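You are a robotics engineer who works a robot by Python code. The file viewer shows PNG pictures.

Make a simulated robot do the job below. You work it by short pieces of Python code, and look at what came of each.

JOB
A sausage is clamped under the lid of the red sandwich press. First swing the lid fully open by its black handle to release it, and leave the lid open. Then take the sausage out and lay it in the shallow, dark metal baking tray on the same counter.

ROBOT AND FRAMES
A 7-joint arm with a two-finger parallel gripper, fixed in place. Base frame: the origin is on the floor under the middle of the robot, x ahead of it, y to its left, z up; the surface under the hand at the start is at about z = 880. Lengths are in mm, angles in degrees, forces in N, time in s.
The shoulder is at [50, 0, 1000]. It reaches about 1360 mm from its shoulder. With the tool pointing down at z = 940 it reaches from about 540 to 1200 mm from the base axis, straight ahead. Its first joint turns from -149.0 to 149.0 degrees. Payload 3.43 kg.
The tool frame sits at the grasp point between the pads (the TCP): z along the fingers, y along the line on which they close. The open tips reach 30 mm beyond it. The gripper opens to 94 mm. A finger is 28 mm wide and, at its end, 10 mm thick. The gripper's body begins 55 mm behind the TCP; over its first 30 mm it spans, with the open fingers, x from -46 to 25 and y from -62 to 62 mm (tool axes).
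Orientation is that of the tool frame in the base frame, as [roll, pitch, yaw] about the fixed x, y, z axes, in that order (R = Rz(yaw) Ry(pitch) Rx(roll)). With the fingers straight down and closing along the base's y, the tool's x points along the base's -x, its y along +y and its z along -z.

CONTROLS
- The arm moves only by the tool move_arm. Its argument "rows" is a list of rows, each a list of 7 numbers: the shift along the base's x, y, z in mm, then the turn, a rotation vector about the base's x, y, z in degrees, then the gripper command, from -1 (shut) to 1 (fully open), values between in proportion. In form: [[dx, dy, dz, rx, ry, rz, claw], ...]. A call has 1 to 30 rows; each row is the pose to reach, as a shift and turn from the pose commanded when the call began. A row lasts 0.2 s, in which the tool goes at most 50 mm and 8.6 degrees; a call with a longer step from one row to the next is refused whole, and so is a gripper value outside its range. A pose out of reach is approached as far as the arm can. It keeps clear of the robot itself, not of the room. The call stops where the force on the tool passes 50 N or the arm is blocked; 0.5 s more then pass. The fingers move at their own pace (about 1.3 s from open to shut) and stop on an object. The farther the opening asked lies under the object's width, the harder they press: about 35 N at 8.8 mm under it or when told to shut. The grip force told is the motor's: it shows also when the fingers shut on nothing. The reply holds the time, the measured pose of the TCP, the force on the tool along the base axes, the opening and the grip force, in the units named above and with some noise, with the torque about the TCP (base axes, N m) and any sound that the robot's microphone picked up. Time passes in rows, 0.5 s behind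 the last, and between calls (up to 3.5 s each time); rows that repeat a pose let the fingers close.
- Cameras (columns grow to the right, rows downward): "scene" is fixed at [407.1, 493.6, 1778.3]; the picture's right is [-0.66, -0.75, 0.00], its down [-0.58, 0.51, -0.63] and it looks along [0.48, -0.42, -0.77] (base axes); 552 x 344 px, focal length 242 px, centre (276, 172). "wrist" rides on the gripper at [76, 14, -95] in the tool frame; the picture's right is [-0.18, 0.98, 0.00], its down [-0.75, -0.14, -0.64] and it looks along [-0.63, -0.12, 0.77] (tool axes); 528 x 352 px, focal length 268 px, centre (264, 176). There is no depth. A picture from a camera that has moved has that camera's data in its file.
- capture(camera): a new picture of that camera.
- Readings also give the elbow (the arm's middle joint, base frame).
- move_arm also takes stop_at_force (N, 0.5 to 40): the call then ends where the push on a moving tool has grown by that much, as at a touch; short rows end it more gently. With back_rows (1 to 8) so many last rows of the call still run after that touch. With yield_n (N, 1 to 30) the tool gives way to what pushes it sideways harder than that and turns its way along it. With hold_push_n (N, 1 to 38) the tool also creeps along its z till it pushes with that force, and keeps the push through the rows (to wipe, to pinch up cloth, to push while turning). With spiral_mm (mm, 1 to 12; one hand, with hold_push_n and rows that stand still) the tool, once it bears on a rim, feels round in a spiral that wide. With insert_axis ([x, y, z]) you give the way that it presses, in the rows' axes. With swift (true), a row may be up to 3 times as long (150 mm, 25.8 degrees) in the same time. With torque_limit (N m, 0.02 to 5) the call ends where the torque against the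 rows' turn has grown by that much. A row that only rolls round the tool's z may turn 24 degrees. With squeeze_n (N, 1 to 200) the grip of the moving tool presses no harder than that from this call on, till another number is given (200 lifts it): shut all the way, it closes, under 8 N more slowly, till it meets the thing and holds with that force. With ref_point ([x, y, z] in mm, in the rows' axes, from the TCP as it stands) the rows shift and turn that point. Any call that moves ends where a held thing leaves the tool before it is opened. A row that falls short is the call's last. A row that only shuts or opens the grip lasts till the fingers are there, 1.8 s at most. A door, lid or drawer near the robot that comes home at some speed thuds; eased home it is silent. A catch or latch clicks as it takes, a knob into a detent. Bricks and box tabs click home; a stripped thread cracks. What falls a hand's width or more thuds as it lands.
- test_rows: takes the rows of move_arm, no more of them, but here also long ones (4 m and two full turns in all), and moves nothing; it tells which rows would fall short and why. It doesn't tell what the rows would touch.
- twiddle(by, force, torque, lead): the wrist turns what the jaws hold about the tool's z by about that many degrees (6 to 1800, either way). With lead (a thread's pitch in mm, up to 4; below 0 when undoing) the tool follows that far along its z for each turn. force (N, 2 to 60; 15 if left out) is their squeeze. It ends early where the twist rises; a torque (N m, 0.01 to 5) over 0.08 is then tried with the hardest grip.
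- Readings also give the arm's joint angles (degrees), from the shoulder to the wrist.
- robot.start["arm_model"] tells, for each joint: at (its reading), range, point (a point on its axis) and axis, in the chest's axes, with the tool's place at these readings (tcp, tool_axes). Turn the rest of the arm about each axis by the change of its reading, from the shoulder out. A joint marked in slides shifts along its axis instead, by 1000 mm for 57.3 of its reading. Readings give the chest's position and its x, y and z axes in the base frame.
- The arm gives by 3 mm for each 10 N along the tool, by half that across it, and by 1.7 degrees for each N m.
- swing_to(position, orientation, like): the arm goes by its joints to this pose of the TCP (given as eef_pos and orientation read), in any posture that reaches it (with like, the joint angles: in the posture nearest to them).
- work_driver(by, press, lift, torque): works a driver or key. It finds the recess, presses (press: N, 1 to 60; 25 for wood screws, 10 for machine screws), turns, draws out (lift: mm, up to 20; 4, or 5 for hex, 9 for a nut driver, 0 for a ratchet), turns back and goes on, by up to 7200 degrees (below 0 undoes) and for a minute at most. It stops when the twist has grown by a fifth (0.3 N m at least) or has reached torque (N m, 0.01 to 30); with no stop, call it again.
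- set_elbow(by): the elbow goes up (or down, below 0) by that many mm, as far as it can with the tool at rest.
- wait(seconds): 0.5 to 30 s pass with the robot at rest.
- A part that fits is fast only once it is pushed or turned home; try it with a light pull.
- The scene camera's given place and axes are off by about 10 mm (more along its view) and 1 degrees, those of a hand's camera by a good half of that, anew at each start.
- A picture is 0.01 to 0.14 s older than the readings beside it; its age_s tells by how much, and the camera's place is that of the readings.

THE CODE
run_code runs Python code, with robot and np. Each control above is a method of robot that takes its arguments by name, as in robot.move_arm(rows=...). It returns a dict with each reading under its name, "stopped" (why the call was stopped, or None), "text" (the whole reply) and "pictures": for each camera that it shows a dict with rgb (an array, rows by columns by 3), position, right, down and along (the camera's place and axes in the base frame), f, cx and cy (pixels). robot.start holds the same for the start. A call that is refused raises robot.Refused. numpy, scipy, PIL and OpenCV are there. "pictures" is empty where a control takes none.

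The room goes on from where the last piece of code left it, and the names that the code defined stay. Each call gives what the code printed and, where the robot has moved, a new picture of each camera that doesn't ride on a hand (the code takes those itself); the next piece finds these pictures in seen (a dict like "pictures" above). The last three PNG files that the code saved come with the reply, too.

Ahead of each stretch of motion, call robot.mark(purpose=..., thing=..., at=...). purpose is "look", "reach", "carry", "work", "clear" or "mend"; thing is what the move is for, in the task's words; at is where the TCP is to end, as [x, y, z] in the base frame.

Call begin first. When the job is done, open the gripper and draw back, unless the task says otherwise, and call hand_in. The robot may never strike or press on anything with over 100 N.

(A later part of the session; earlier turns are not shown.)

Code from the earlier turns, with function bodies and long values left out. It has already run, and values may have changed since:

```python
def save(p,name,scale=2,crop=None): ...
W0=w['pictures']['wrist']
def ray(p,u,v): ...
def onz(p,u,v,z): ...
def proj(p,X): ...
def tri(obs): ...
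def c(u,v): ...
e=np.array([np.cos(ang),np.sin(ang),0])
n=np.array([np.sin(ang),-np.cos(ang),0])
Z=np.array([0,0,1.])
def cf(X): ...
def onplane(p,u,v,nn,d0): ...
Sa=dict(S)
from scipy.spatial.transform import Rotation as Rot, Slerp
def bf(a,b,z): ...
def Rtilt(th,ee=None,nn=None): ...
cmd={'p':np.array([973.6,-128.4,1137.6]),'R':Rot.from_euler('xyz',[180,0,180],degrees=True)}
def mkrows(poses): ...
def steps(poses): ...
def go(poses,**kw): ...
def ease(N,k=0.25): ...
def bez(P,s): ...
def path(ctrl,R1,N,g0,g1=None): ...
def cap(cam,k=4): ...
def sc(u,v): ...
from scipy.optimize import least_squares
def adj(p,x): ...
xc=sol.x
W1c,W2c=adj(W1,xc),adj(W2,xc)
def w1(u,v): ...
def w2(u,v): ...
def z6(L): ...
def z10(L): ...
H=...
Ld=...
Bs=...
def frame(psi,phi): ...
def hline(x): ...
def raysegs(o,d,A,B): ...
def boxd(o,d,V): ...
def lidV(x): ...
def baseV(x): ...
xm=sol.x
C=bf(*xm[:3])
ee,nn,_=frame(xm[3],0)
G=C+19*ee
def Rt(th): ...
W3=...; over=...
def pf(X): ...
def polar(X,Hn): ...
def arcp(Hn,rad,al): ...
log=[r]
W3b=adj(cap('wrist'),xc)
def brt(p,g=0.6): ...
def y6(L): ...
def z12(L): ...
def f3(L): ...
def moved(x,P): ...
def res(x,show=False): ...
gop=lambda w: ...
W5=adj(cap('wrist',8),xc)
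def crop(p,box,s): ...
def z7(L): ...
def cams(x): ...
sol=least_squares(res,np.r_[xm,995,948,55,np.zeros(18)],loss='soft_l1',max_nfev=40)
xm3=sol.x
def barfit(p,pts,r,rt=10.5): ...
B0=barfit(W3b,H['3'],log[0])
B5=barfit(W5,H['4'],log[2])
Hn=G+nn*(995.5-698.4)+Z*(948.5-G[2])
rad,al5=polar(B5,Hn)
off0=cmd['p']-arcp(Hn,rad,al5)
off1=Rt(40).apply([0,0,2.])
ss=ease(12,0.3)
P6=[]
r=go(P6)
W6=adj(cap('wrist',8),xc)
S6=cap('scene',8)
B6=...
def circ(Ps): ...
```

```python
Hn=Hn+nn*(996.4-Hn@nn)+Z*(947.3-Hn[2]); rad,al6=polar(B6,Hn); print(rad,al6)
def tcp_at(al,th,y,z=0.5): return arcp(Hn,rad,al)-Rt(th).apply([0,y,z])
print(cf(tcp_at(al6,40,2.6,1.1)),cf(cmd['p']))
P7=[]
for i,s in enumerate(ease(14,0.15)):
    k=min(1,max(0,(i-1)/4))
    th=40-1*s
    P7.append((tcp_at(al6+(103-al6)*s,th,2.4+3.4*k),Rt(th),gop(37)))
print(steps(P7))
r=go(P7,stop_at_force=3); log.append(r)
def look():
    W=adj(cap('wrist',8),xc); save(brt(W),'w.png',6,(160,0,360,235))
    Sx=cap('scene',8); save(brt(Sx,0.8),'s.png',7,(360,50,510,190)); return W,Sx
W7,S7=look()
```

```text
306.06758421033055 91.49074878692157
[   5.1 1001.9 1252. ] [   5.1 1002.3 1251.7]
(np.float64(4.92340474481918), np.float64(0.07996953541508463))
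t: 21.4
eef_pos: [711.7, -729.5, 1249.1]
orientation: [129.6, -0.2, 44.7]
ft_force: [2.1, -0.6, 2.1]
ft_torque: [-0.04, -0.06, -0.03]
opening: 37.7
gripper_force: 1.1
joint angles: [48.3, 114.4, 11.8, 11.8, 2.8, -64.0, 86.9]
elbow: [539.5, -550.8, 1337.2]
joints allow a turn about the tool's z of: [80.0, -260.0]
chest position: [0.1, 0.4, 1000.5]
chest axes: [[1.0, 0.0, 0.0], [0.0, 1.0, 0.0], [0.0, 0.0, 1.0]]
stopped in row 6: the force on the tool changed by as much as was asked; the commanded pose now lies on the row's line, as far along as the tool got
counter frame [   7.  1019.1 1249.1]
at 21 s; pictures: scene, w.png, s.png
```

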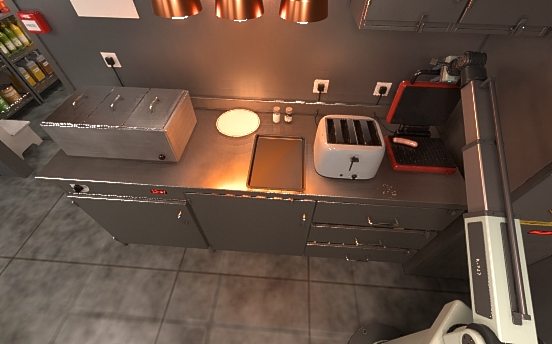

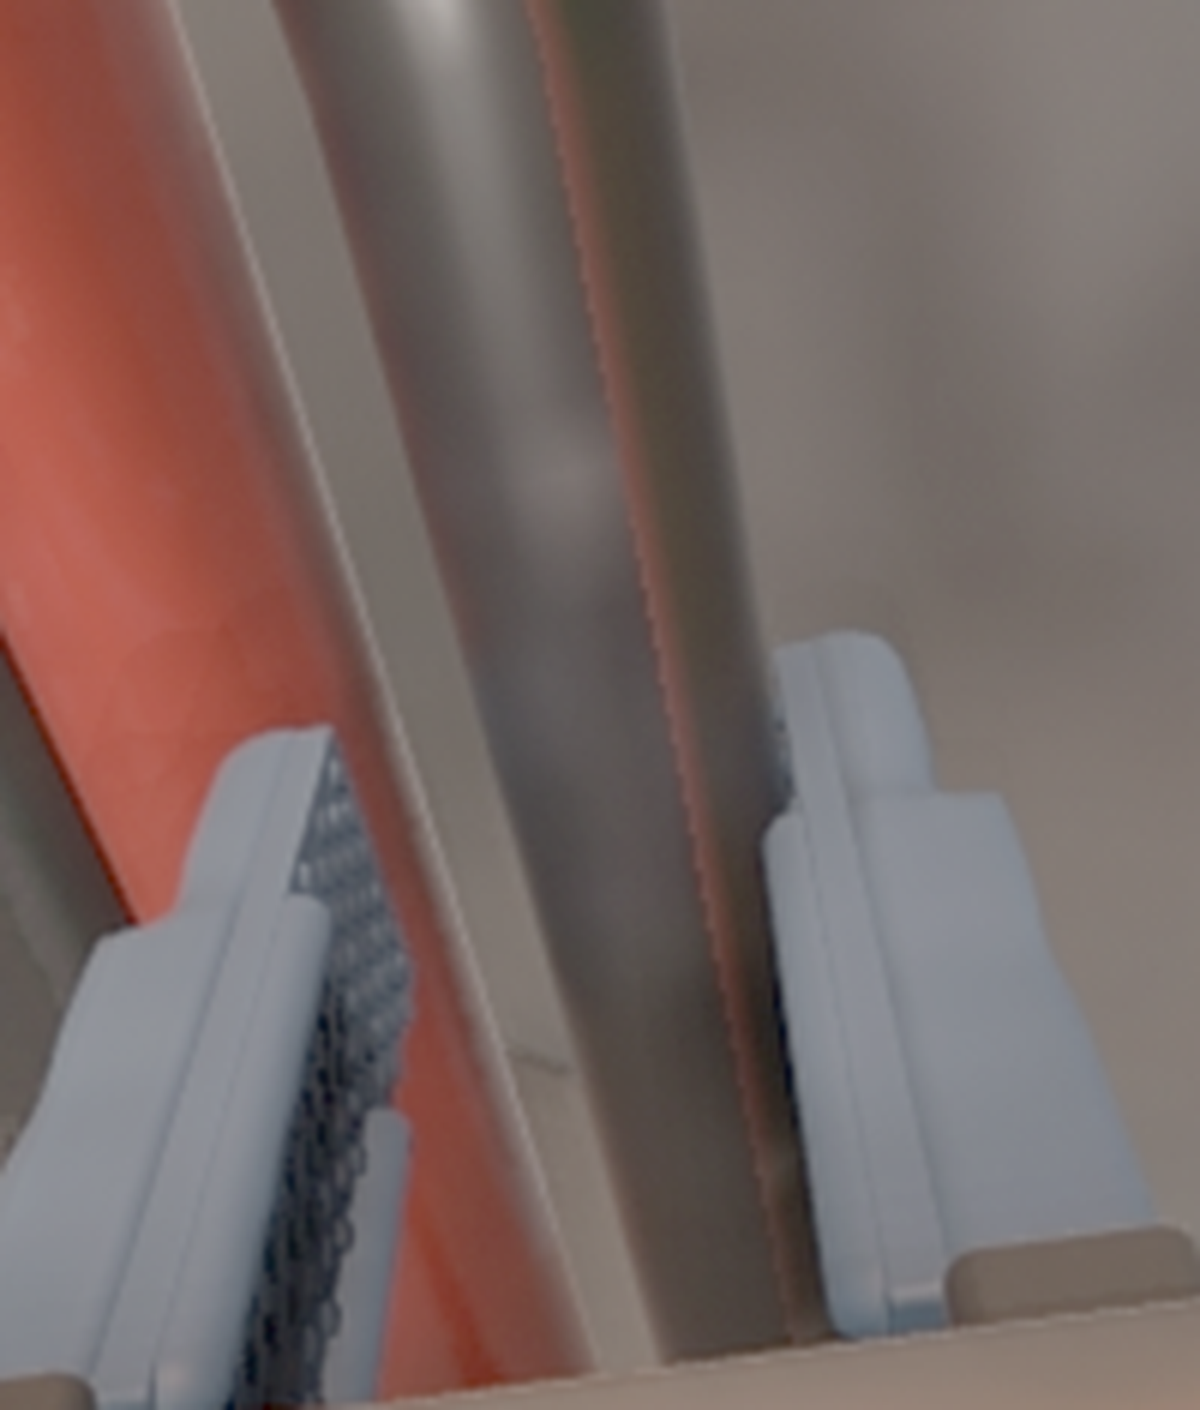

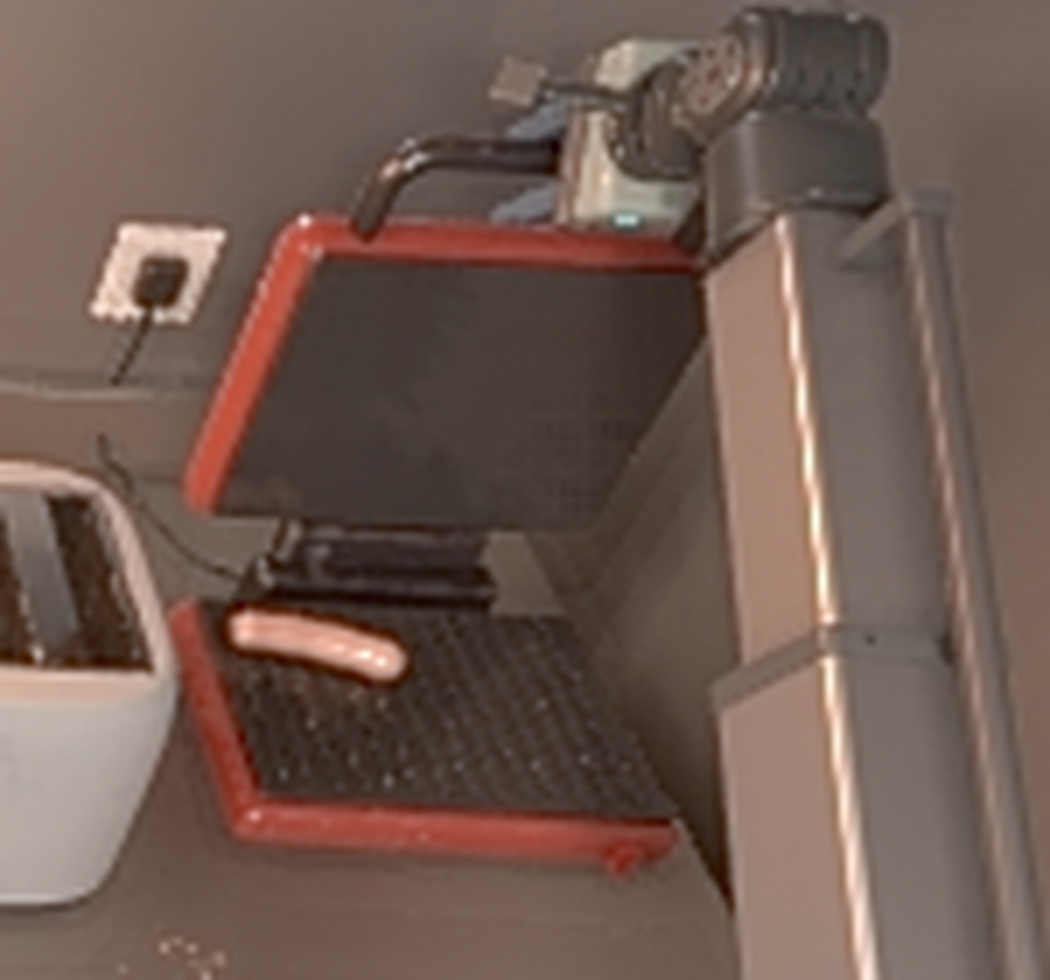

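```python
B7=barfit(W7,y6([(325,150),(400,410),(478,690),(565,1000),(615,1190),(660,1355),(672,50),(720,370),(765,640)]),r)
print(polar(B7,Hn),cf(cmd['p']),[cf(p) for p,R,g in P7[3:7]])
```

```text
bar in tool y,z [ 7.2 10.8] cf [   7.2 1032.  1247.7] res [ 0.1 -0.  -0.1 -0.2  0.   0.1 -0.1 -0.1  0.2]
(np.float64(302.5463736327365), np.float64(96.75851307215402)) [   7.  1019.1 1249.1] [array([   5.4, 1017.4, 1249.6]), array([   5.5, 1021.7, 1248.5]), array([   5.5, 1026.1, 1247.4]), array([   5.6, 1031. , 1246.8])]
at 21 s; pictures: none, as the robot has not moved
```

```python
ref=np.array([0,7,9.])
def arc_rows(dal,dth,N,dr=0,g=gop(37)):
    b=cmd['p']+cmd['R'].apply(ref); rr,aa=polar(b,Hn); offa=((b-Hn)@ee)*ee
    out=[]
    for s in ease(N,0.3):
        R=Rot.from_rotvec(np.cross(Z,nn)*np.radians(dth*s))*cmd['R']
        out.append((arcp(Hn,rr+dr*min(1,2*s),aa+dal*s)+offa-R.apply(ref),R,g))
    print('from',rr,aa,'tool z end',cf(out[-1][1].apply([0,0,100])))
    return out
P8=arc_rows(8.5,2,9,-0.5)
r=go(P8); log.append(r)
W8,S8=look()
```

```text
from 303.37950302877556 96.4540546442307 tool z end [  1.3  74.8 -66.4]
t: 23.5
eef_pos: [741.3, -760.3, 1240.2]
orientation: [131.7, -0.2, 44.9]
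ft_force: [0.6, 0.1, -0.4]
ft_torque: [-0.01, 0.02, -0.03]
opening: 37.1
gripper_force: 0.0
joint angles: [48.2, 113.1, 13.0, 13.0, 2.7, -64.8, 87.0]
elbow: [574.0, -586.9, 1334.2]
joints allow a turn about the tool's z of: [80.0, -260.0]
chest position: [0.1, 0.4, 1000.5]
chest axes: [[1.0, 0.0, 0.0], [0.0, 1.0, 0.0], [0.0, 0.0, 1.0]]
counter frame [   7.  1061.9 1240.2]
at 24 s; pictures: scene, w.png, s.png
```

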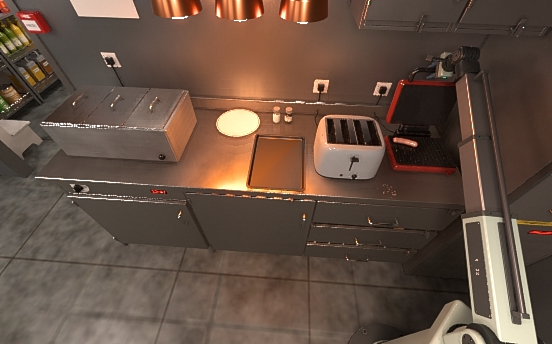

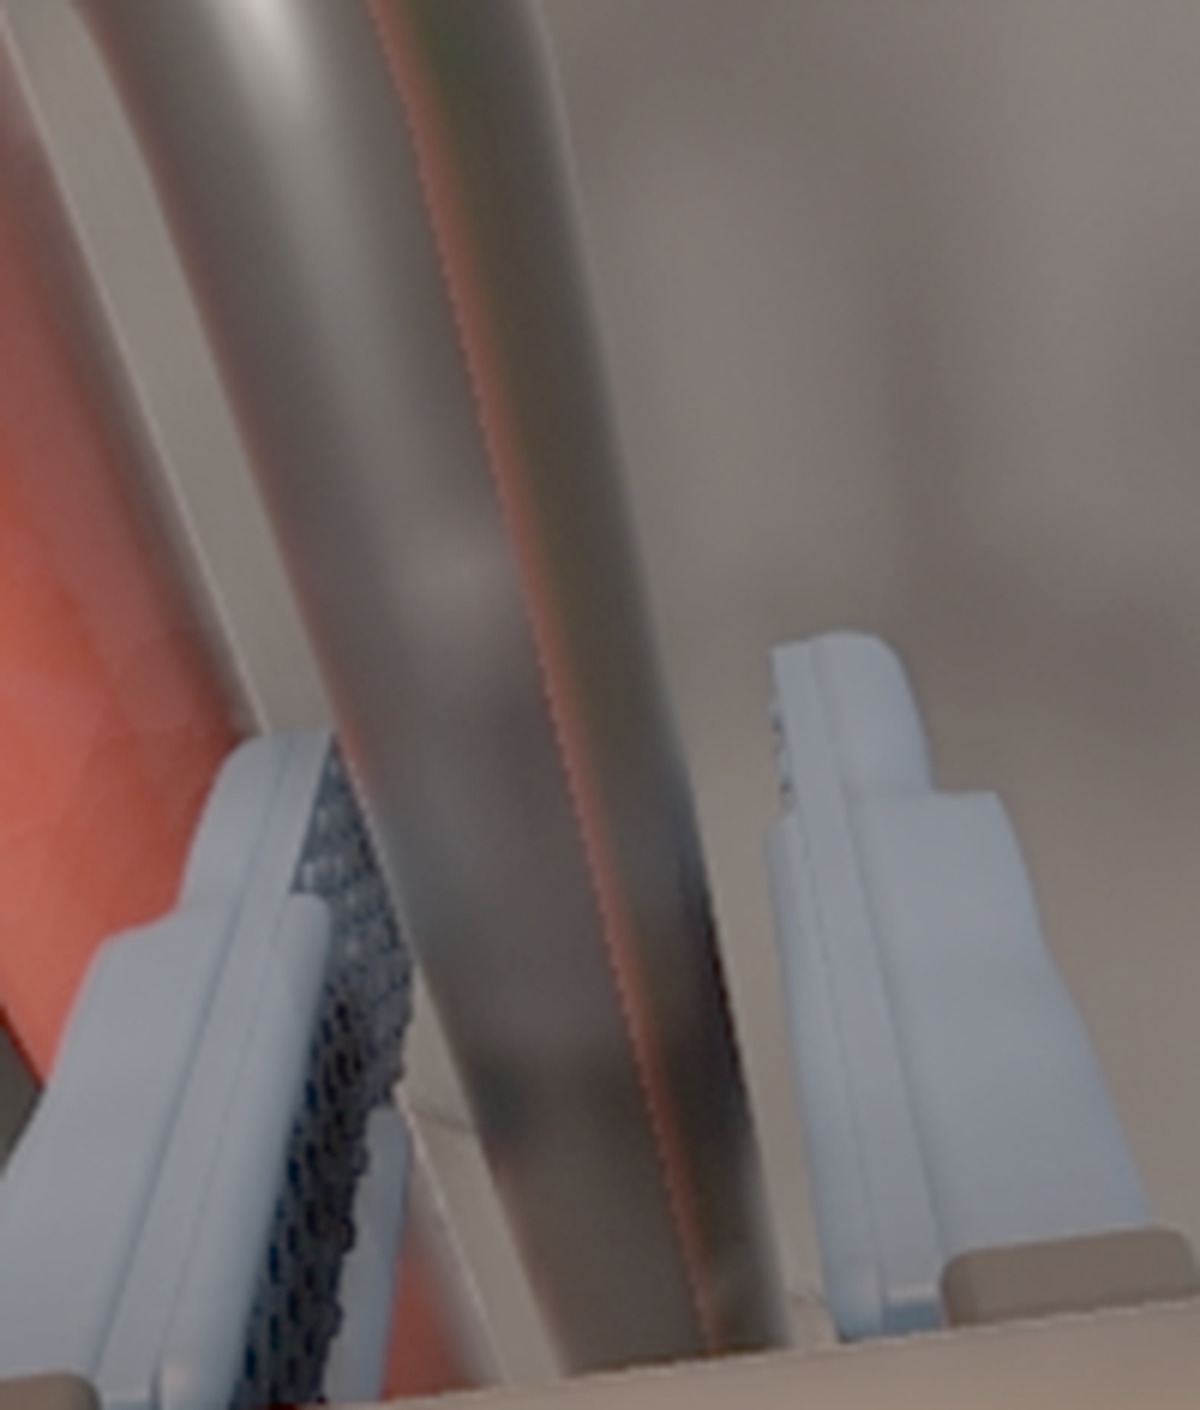

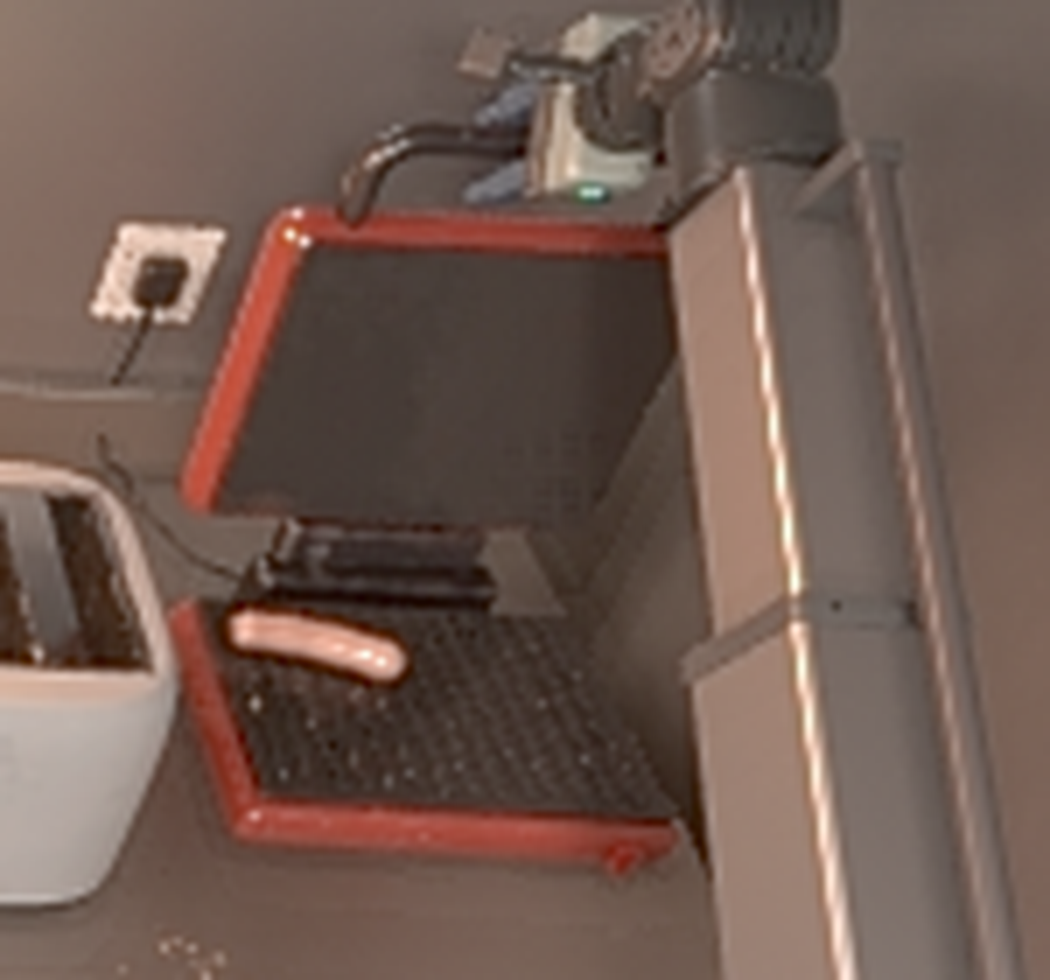

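```python
B8=barfit(W8,y6([(148,150),(235,410),(325,700),(428,1000),(500,1200),(562,1370),(550,50),(612,370),(675,700),(735,1040),(790,1340)]),r)
print(polar(B8,Hn))
save(brt(W5,0.8),'w5.png',6,(0,0,200,280)); save(brt(W6,0.8),'w6.png',6,(0,60,200,300)); save(brt(S8,0.9),'s.png',14,(380,120,465,180))
```

```text
bar in tool y,z [ 1.8 -4.1] cf [   6.9 1060.  1244.3] res [-0.4 -0.3  0.3  0.3  0.1 -0.1  0.2  0.2  0.2 -0.2 -0.5]
(np.float64(303.70913435515996), np.float64(102.07281179847902))
at 24 s; pictures: w5.png, w6.png, s.png
```

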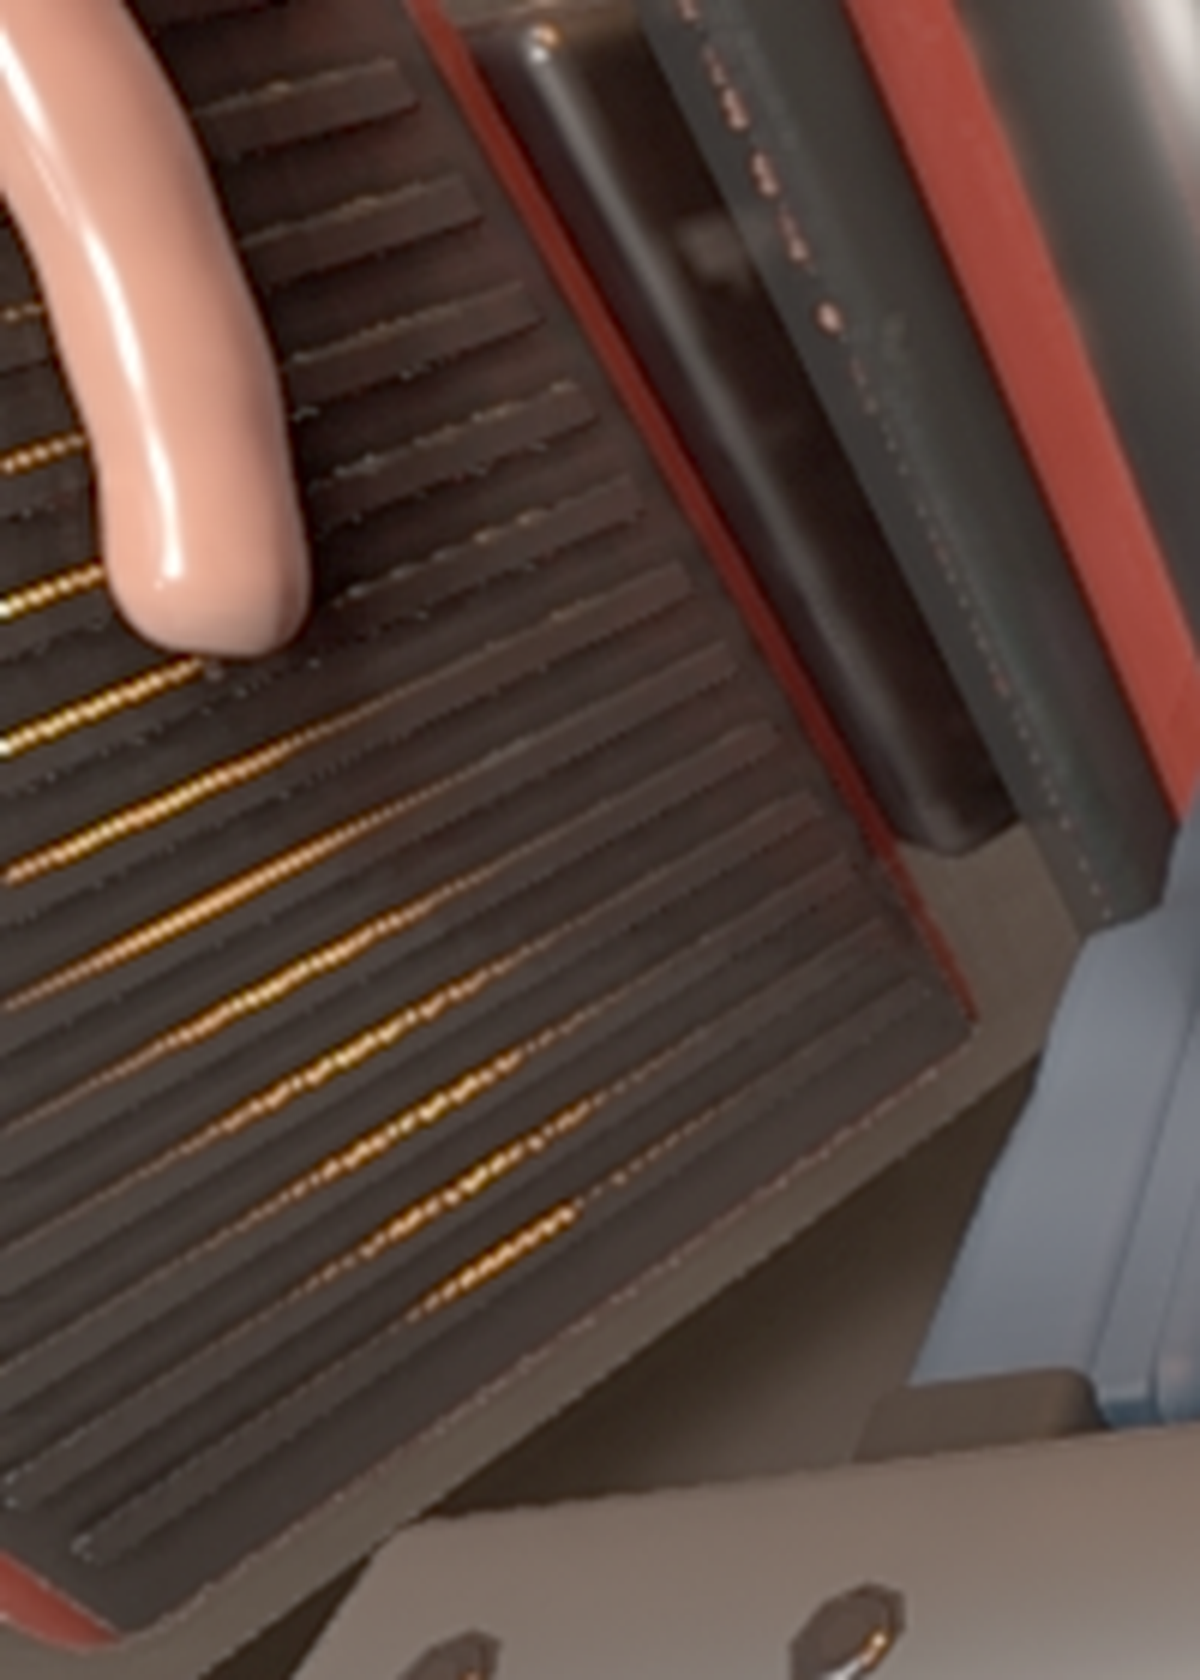

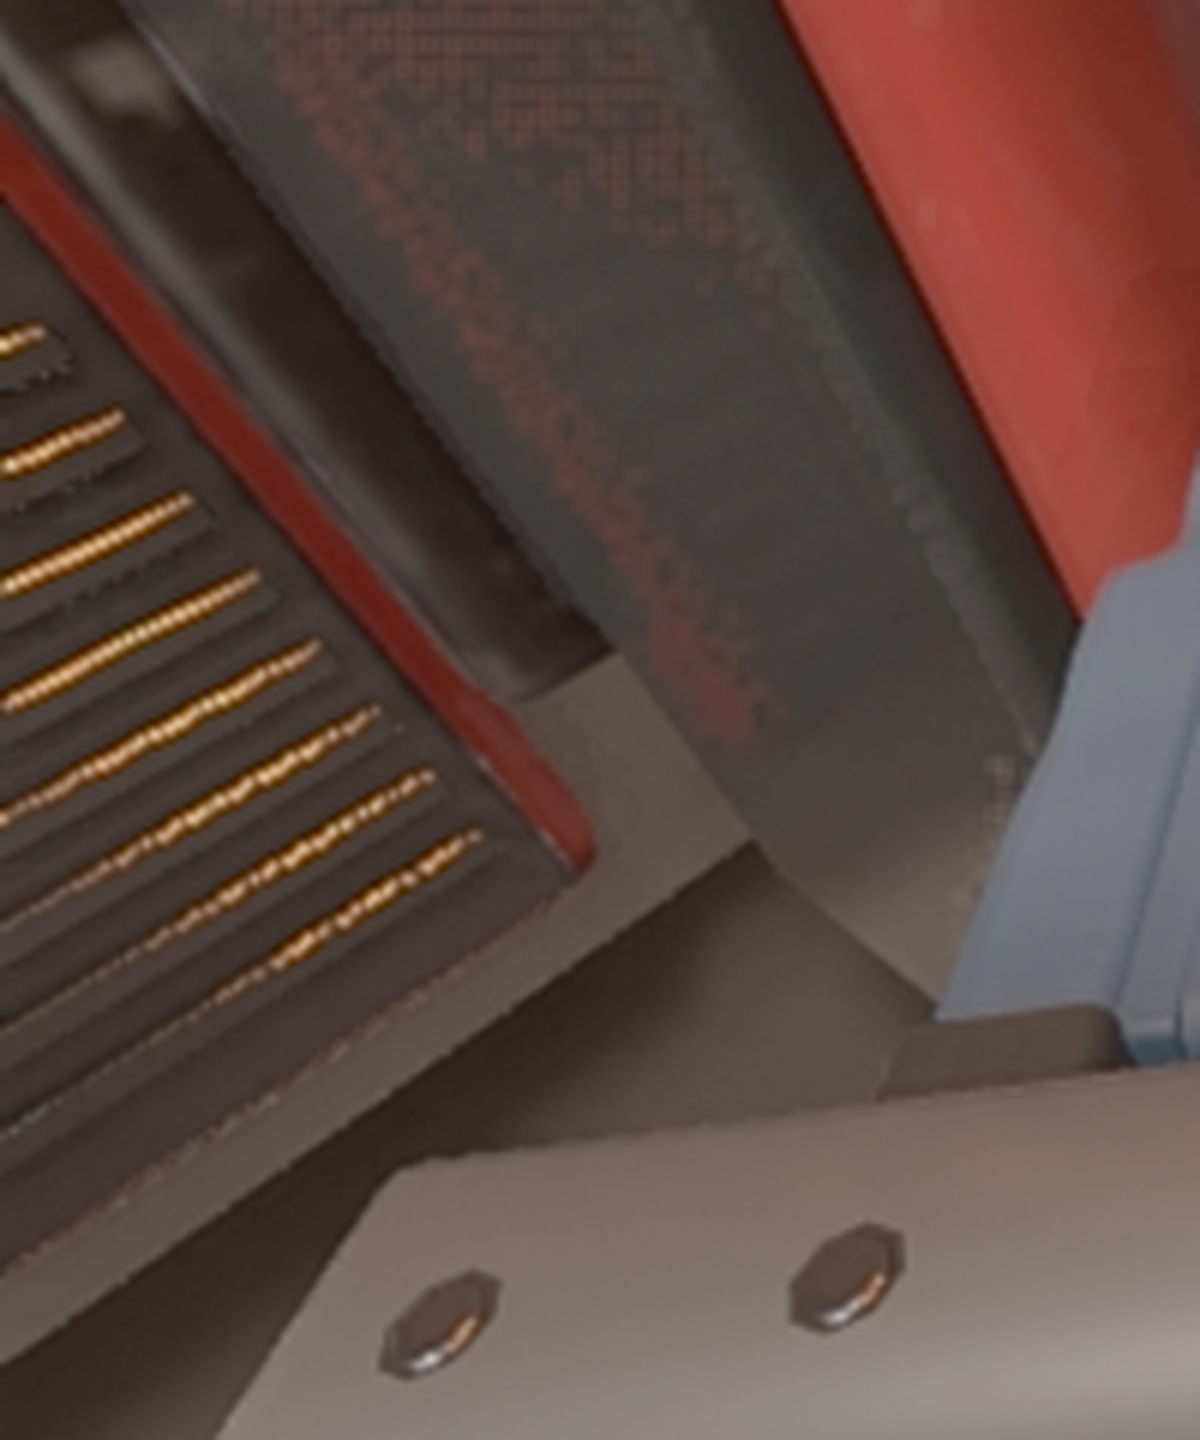

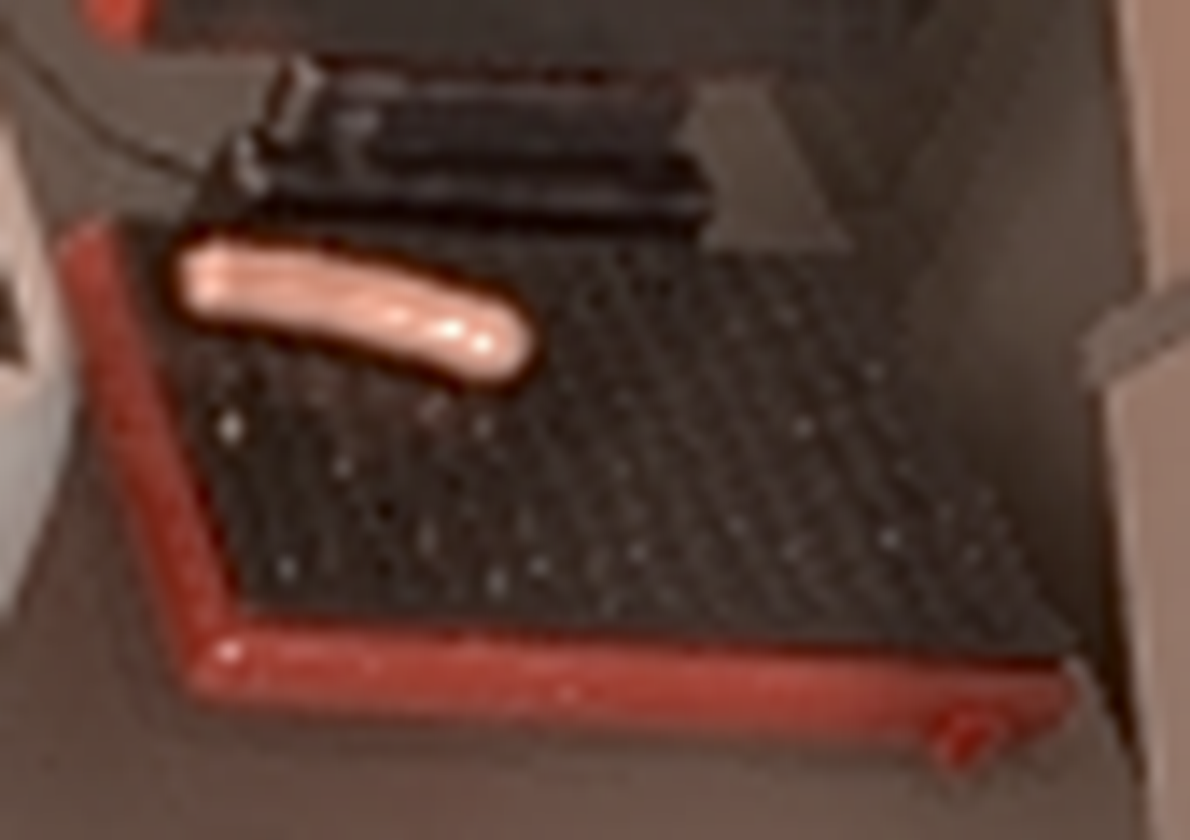

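```python
def w5(u,v): return (W5,u/6,v/6)
def w6(u,v): return (W6,u/6,60+v/6)
for nme,o in dict(corner=[w5(975,1022),w6(577,880)],rib1=[w5(915,975),w6(482,835)],rib2=[w5(880,918),w6(437,773)],rib5=[w5(765,725),w6(258,575)],rib7=[w5(675,565),w6(122,413)]).items():
    X,er=tri(o); print(nme,cf(X),er)
for z in (925,930,935): print(z,cf(onz(W5,122/6,1635/6,z)),cf(onz(W5,975/6,1022/6,z)),cf(onz(W1c,768/3,183/3,z)),cf(onz(W1c,1078/3,52/3,z)))
S8c=adj(S8,xm3[18:24])
for z in (942,948):
    print('wrist',z,[cf(onz(W5,u/6,v/6,z)) for u,v in [(40,30),(105,200),(170,370),(203,520),(205,600)]],np.linalg.norm(onz(W5,102/6,520/6,z)-onz(W5,307/6,520/6,z)))
    print('scene',z,[cf(onz(S8c,380+u/14,120+v/14,z)) for u,v in [(180,275),(215,277),(300,288),(360,303),(420,322),(490,343),(532,350)]])
```

```text
corner [-145.5  961.3  938. ] [array([0.3, 0.4]), array([-0.3, -0.5])]
rib1 [-121.8  952.4  941.8] [array([-0.1, -0.1]), array([0. , 0.1])]
rib2 [-107.2  953.8  935.3] [array([-0.2, -0.3]), array([0.2, 0.3])]
rib5 [-53.6 952.5 934.5] [array([-0.6, -1. ]), array([0.7, 1. ])]
rib7 [-17.2 953.  932.5] [array([-0.6, -1. ]), array([0.8, 1.1])]
925 [-156.6  757.4  925. ] [-152.6  965.9  925. ] [117.1 759.4 925. ] [116.8 963.2 925. ]
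930 [-153.4  758.4  930. ] [-149.5  964.1  930. ] [118.8 756.5 930. ] [118.5 957.2 930. ]
935 [-150.3  759.4  935. ] [-146.4  962.3  935. ] [120.5 753.5 935. ] [120.2 951.1 935. ]
wrist 942 [array([ 85.9, 906.7, 942. ]), array([ 64.5, 900.8, 942. ]), array([ 41.2, 894.5, 942. ]), array([ 20.1, 885.4, 942. ]), array([  9.1, 878.4, 942. ])] 26.983755068986653
scene 942 [array([111.3, 912.1, 942. ]), array([ 98.7, 912.2, 942. ]), array([ 68.8, 909. , 942. ]), array([ 48.8, 902.8, 942. ]), array([ 29.5, 894.4, 942. ]), array([  7.2, 885.4, 942. ]), array([ -7. , 883.1, 942. ])]
wrist 948 [array([ 85.8, 905.4, 948. ]), array([ 64.8, 899.7, 948. ]), array([ 41.9, 893.4, 948. ]), array([ 21.1, 884.5, 948. ]), array([ 10.3, 877.6, 948. ])] 26.527785699824253
scene 948 [array([115.1, 905.1, 948. ]), array([102.5, 905.2, 948. ]), array([ 72.8, 902.1, 948. ]), array([ 53. , 895.9, 948. ]), array([ 33.9, 887.6, 948. ]), array([ 11.6, 878.6, 948. ]), array([ -2.4, 876.3, 948. ])]
at 24 s; pictures: none, as the robot has not moved
```

```python
def Rdown(xdir):
    xdir=xdir/np.linalg.norm(xdir); return Rot.from_matrix(np.stack([xdir,np.cross(-Z,xdir),-Z],1))
def dirx(deg): return np.cos(np.radians(deg))*e+np.sin(np.radians(deg))*n
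Rs=Rdown(dirx(15))
p0=cmd['p'].copy(); R0=cmd['R']; zt=R0.apply([0,0,1])
p1=p0-54*zt+R0.apply([0,-2.5,0])
PA=[(p0+(p1-p0)*s,R0,gop(42)) for s in (0.12,0.36,0.66,1.0)]
ctrl=[p1,p1-55*zt-22*Z,bf(30,890,1290),bf(56,897,1170),bf(56,898,1035)]
ts=np.linspace(0,1,400); Q=np.array([bez(ctrl,t) for t in ts]); L=np.r_[0,np.cumsum(np.linalg.norm(np.diff(Q,axis=0),axis=1))]
v=np.r_[20,23,[26]*8,25,22,17,11,6]; sN=np.cumsum(v)/v.sum(); print(L[-1],v.sum())
sl=Slerp([0,1],Rot.concatenate([R0,Rs]))
PB=[]
for s in sN:
    t=np.interp(s*L[-1],L,ts); k=np.clip((s-0.12)/0.83,0,1); k=k*k*(3-2*k)
    PB.append((bez(ctrl,t),sl(k),gop(42+14*min(1,2*s))))
PP=PA+PB; print(steps(PP))
Hb=Hn.copy()
for p,R,g in PP:
    w_=(g+1)/2*94/2
    pts=[p+R.apply([x_,y_,z_]) for x_,y_,z_ in [(0,w_+10,30),(0,-w_-10,30),(0,w_+18,10),(25,62,-55),(25,62,-85),(100,40,-95)]]
    wr=p-200*R.apply([0,0,1])
    print(cf(p),'wrist',cf(wr),'v',proj(S8c,wr),'bar in tool',R.inv().apply(B8-p)[1:],'max b',round(max(q@nn for q in pts)))
print(proj(S8c,p0-200*zt))
print(robot.test_rows(rows=mkrows(PP))['text'])
```

```text
329.11133079199243 332
(np.float64(25.77191811391676), np.float64(7.133162990539506))
[   7.7 1058.2 1244.7] wrist [   5.1  908.6 1377.5] v [465.5  55.5] bar in tool [0.9 1.6] max b 1101
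[   7.5 1048.1 1252.9] wrist [   5.   898.5 1385.7] v [468.   54.5] bar in tool [ 1.5 14.6] max b 1091
[   7.3 1035.5 1263.1] wrist [   4.8  885.9 1395.9] v [471.3  53.2] bar in tool [ 2.2 30.8] max b 1078
[   7.  1021.2 1274.6] wrist [   4.5  871.6 1407.4] v [475.1  51.7] bar in tool [ 3.1 49.2] max b 1064
[   8.2 1002.  1279.3] wrist [   5.7  852.4 1412.1] v [478.   52.7] bar in tool [12.3 66.6] max b 1046
[  11.9  979.5 1279.8] wrist [   9.4  830.  1412.6] v [479.9  55.4] bar in tool [26.9 83.6] max b 1024
[  18.   955.5 1273.2] wrist [  16.3  809.5 1409.9] v [480.1  58.9] bar in tool [50.3 96. ] max b 1001
[  25.1  935.4 1259. ] wrist [  25.   798.  1404.3] v [477.9  62. ] bar in tool [80.8 96.2] max b 982
[  31.9  920.7 1239. ] wrist [  33.7  796.7 1395.9] v [473.8  64.5] bar in tool [113.5  82.4] max b 968
[  37.9  911.  1216. ] wrist [  41.4  804.5 1385.2] v [468.5  66.4] bar in tool [143.2  55.9] max b 959
[  42.9  904.8 1191.5] wrist [  47.3  818.9 1372. ] v [462.8  68. ] bar in tool [165.9  19.8] max b 952
[  46.9  901.  1166.3] wrist [  51.4  837.2 1355.8] v [456.9  69.8] bar in tool [179.7 -22.2] max b 948
[  50.2  898.9 1140.8] wrist [  53.9  856.6 1336.3] v [451.2  72.3] bar in tool [184.5 -66.3] max b 952
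[  52.7  897.9 1115.2] wrist [  55.1  874.6 1313.8] v [445.9  75.5] bar in tool [ 182.  -108.8] max b 958
[  54.4  897.6 1090.5] wrist [  55.5  888.3 1290.3] v [441.3  79.4] bar in tool [ 176.  -145.8] max b 962
[  55.4  897.7 1068.7] wrist [  55.6  895.8 1268.7] v [437.8  83.4] bar in tool [ 170.9 -174. ] max b 964
[  55.8  897.9 1051.9] wrist [  55.8  897.9 1251.9] v [435.5  86.9] bar in tool [ 169.3 -192.4] max b 965
[  56.   898.  1040.9] wrist [  56.   898.  1240.9] v [434.1  89.3] bar in tool [ 169.2 -203.3] max b 965
[  56.  898. 1035.] wrist [  56.  898. 1235.] v [433.4  90.5] bar in tool [ 169.1 -209.3] max b 965
[464.3  56. ]
every row is in reach
at 24 s; pictures: scene
```

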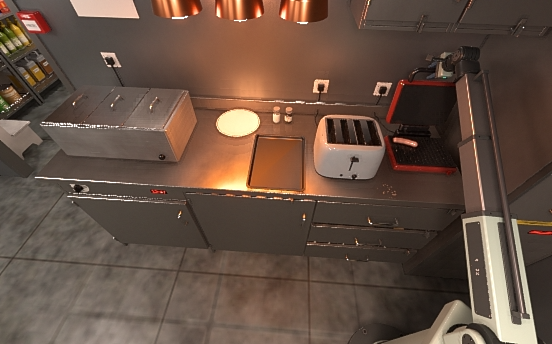

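```python
PP=[(p,R,gop(37) if i<5 else gop(56)) for i,(p,R,g) in enumerate(PP)]
robot.mark(purpose='reach',thing='sausage',at=list(map(float,bf(56,898,969))))
r=go(PP); log.append(r)
W9=adj(cap('wrist',8),xc); save(brt(W9,0.85),'w.png',3)
S9=cap('scene',8); save(brt(S9,0.8),'s.png',7,(360,50,510,190))
```

```text
t: 27.8
eef_pos: [660.8, -609.0, 1034.3]
orientation: [-179.9, 0.1, 29.3]
ft_force: [0.0, -1.2, 0.5]
ft_torque: [0.0, 0.04, -0.03]
opening: 55.9
gripper_force: 0.1
joint angles: [44.8, 105.2, 11.3, 11.3, -0.1, -105.4, 105.9]
elbow: [593.6, -539.8, 1206.2]
joints allow a turn about the tool's z of: [60.0, -270.0]
chest position: [0.1, 0.4, 1000.5]
chest axes: [[1.0, 0.0, 0.0], [0.0, 1.0, 0.0], [0.0, 0.0, 1.0]]
counter frame [  53.9  897.  1034.3]
at 28 s; pictures: scene, w.png, s.png
```

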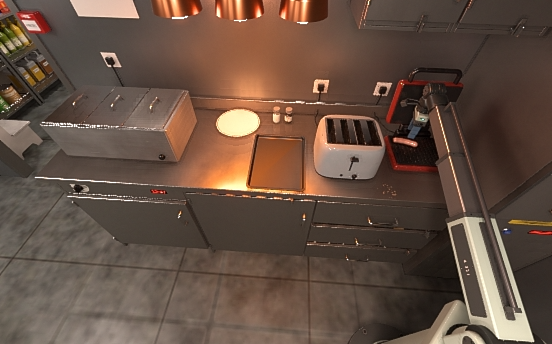

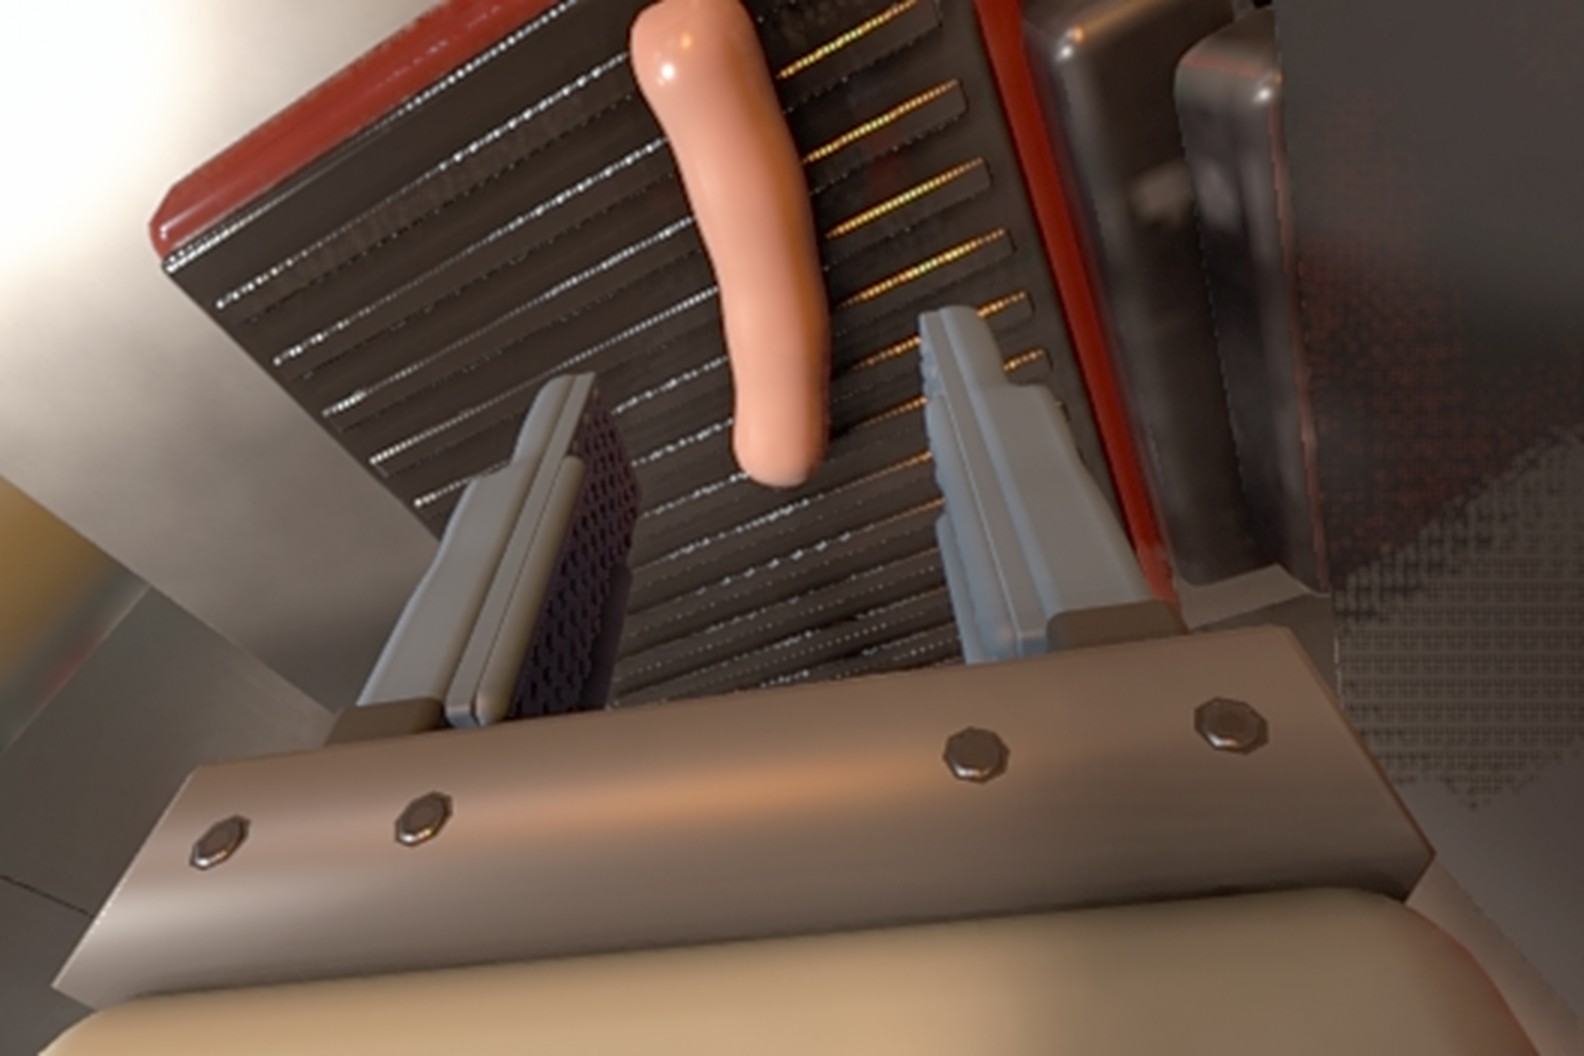

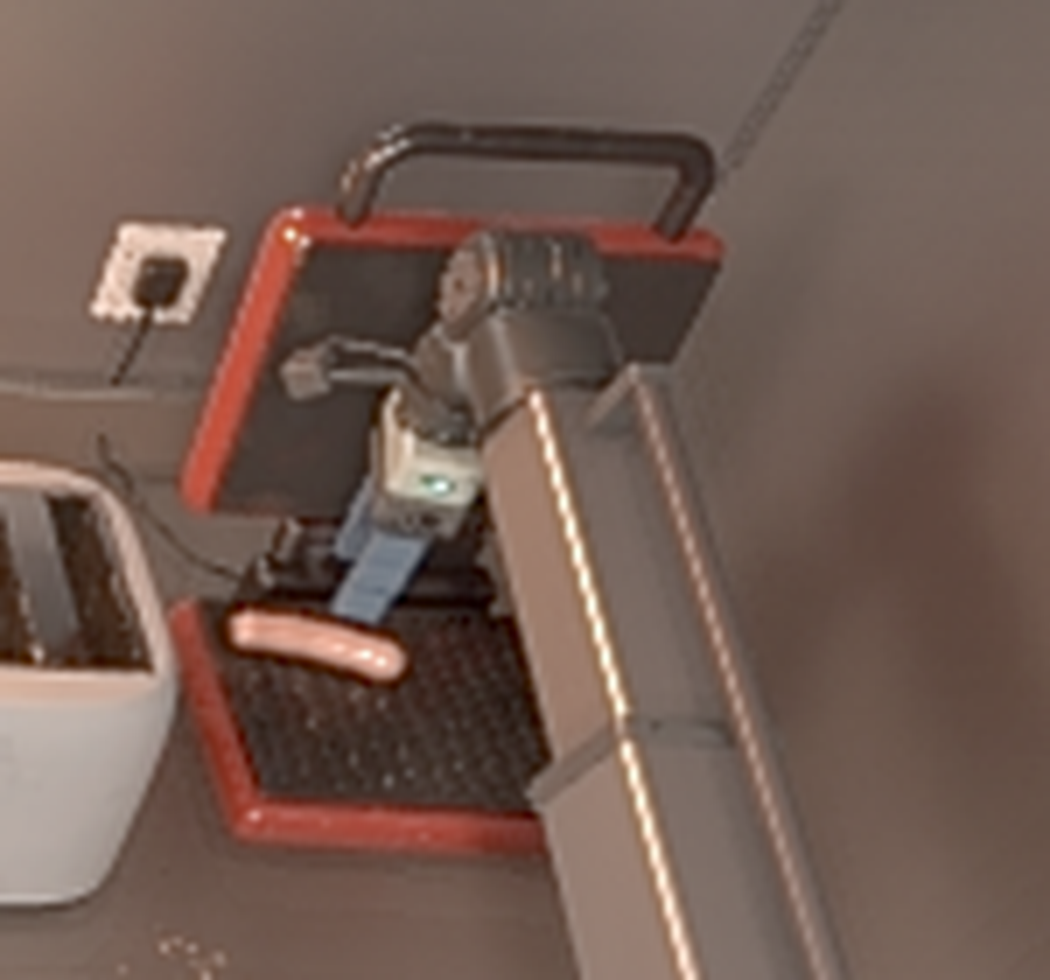

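```python
def w9(u,v): return (W9,u/3,v/3)
def w1z(u,v): return (W1c,220+u/6,v/6)
for nme,o in dict(B=[w9(957,83),w5(395,60)],C=[w9(982,161),w5(457,175)],D=[w9(1003,232),w5(520,287)],E=[w9(1025,296),w5(570,382)],F=[w9(1043,352),w5(625,478)],
   cFL=[w9(166,268),w1z(210,370)],Af=[w9(218,305),w1z(268,425)],Bf=[w9(275,362),w1z(285,500)],end=[w9(782,455),w5(205,585)]).items():
    X,er=tri(o); print(nme,cf(X),er)
for z in (945,):
    for (a_,b_) in [((632,45),(750,15)),((668,140),(786,125)),((697,225),(810,205)),((722,305),(828,295)),((733,380),(830,378)),((734,440),(827,440))]:
        A=onz(W9,a_[0]/3,a_[1]/3,z);B=onz(W9,b_[0]/3,b_[1]/3,z); print(cf((A+B)/2),np.linalg.norm(A-B))
    print(cf(onz(W9,690/3,-5/3,z)),cf(onz(W9,780/3,487/3,z)))
W0c=adj(W0,xc)
save(brt(S9,0.9),'s.png',9,(235,110,345,205))
for nme,(uw,vw),(us,vs) in [('br',(412,328),(762,340)),('bl',(765,503),(638,337))]:
    print(nme,cf(onz(W0c,uw/2.5,vw/2.5,900)),cf(onz(S8c,us/2.5,vs/2.5,900)))
print([cf(onz(S8c,u/2.5,v/2.5,900)) for u,v in [(760,479),(615,470)]])
```

```text
B [ 73.1 949.7 941.5] [array([1.2, 0.6]), array([-1. , -0.5])]
C [ 55.5 949.9 940.2] [array([0.9, 0.3]), array([-0.7, -0.3])]
D [ 37.  950.1 938.7] [array([1.3, 0.4]), array([-1.1, -0.3])]
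E [ 19.9 950.  939.6] [array([0.3, 0.1]), array([-0.2, -0. ])]
F [  1.2 950.6 937.7] [array([0.6, 0.2]), array([-0.5, -0.1])]
cFL [118.2 754.3 930.7] [array([-0.4, -0.7]), array([0. , 0.5])]
Af [105.1 762.7 936.7] [array([0.3, 0.5]), array([-0.1, -0.3])]
Bf [ 87.3 763.2 937.1] [array([0.1, 0.1]), array([-0. , -0.1])]
end [ 13.4 878.3 955.9] [array([-0.6, -0.2]), array([0.7, 0.2])]
[106.6 903.8 945. ] 24.459386454502404
[ 86.9 901.3 945. ] 25.615581973328734
[ 68.9 898.4 945. ] 26.32188928818928
[ 48.4 893.8 945. ] 26.10641178911787
[ 28.  885.7 945. ] 25.456457478838974
[ 10.9 877.1 945. ] 25.824154917136784
[111.7 906.6 945. ] [ -3.7 869.7 945. ]
br [572.7 943.  900. ] [561.4 945.7 900. ]
bl [831.5 935.  900. ] [833.4 929.9 900. ]
[array([561., 571., 900.]), array([823.3, 567. , 900. ])]
at 28 s; pictures: s.png
```

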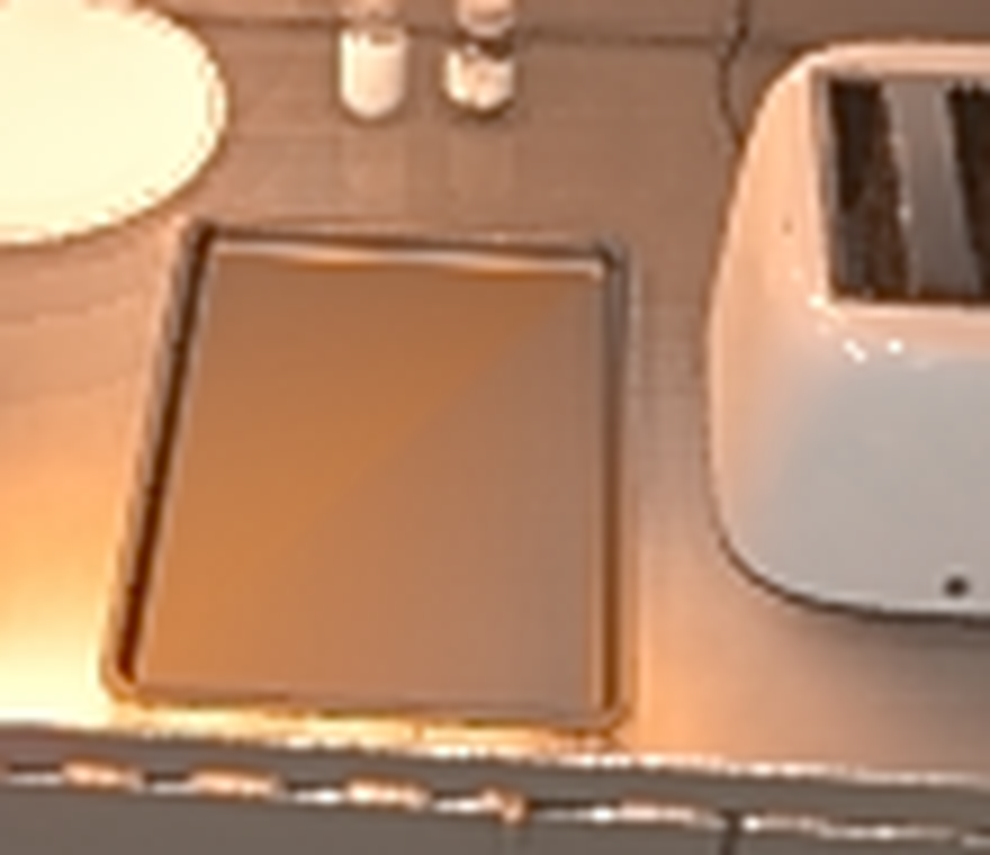

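```python
X,er=tri([(W0c,28/2.5,360/2.5),(S8c,235+812/9,110+68/9)]); print('toaster slot corner',cf(X),er)
print([cf(onz(S8c,300+u/6,90+v/6,X[2])) for u,v in [(155,165),(165,322),(492,335),(440,185)]])
Gs=bf(57,895.5,971)
PD=path([Gs],Rdown(dirx(14)),5,gop(56))
r=go(PD+[(PD[-1][0],PD[-1][1],-1)],squeeze_n=10); log.append(r)
W10=adj(cap('wrist',6),xc); save(brt(W10,0.85),'w.png',2.5)
```

```text
toaster slot corner [ 476.2  915.5 1052.1] [array([-0.8,  0.5]), array([-0.1,  0.1])]
[array([ 472.9,  917.2, 1052.1]), array([ 473.9,  730. , 1052.1]), array([ 236.4,  738.5, 1052.1]), array([ 244.4,  912.8, 1052.1])]
t: 31.9
eef_pos: [660.9, -605.6, 970.8]
orientation: [-179.8, 0.1, 30.4]
ft_force: [0.4, -0.3, -1.0]
ft_torque: [0.04, -0.01, 0.01]
opening: 25.0
gripper_force: 6.4
joint angles: [44.7, 101.2, 10.8, 10.8, -0.1, -101.4, 105.0]
elbow: [592.7, -536.3, 1152.4]
joints allow a turn about the tool's z of: [60.0, -270.0]
chest position: [0.1, 0.4, 1000.5]
chest axes: [[1.0, 0.0, 0.0], [0.0, 1.0, 0.0], [0.0, 0.0, 1.0]]
counter frame [ 56.3 894.6 970.8]
at 32 s; pictures: scene, w.png
```

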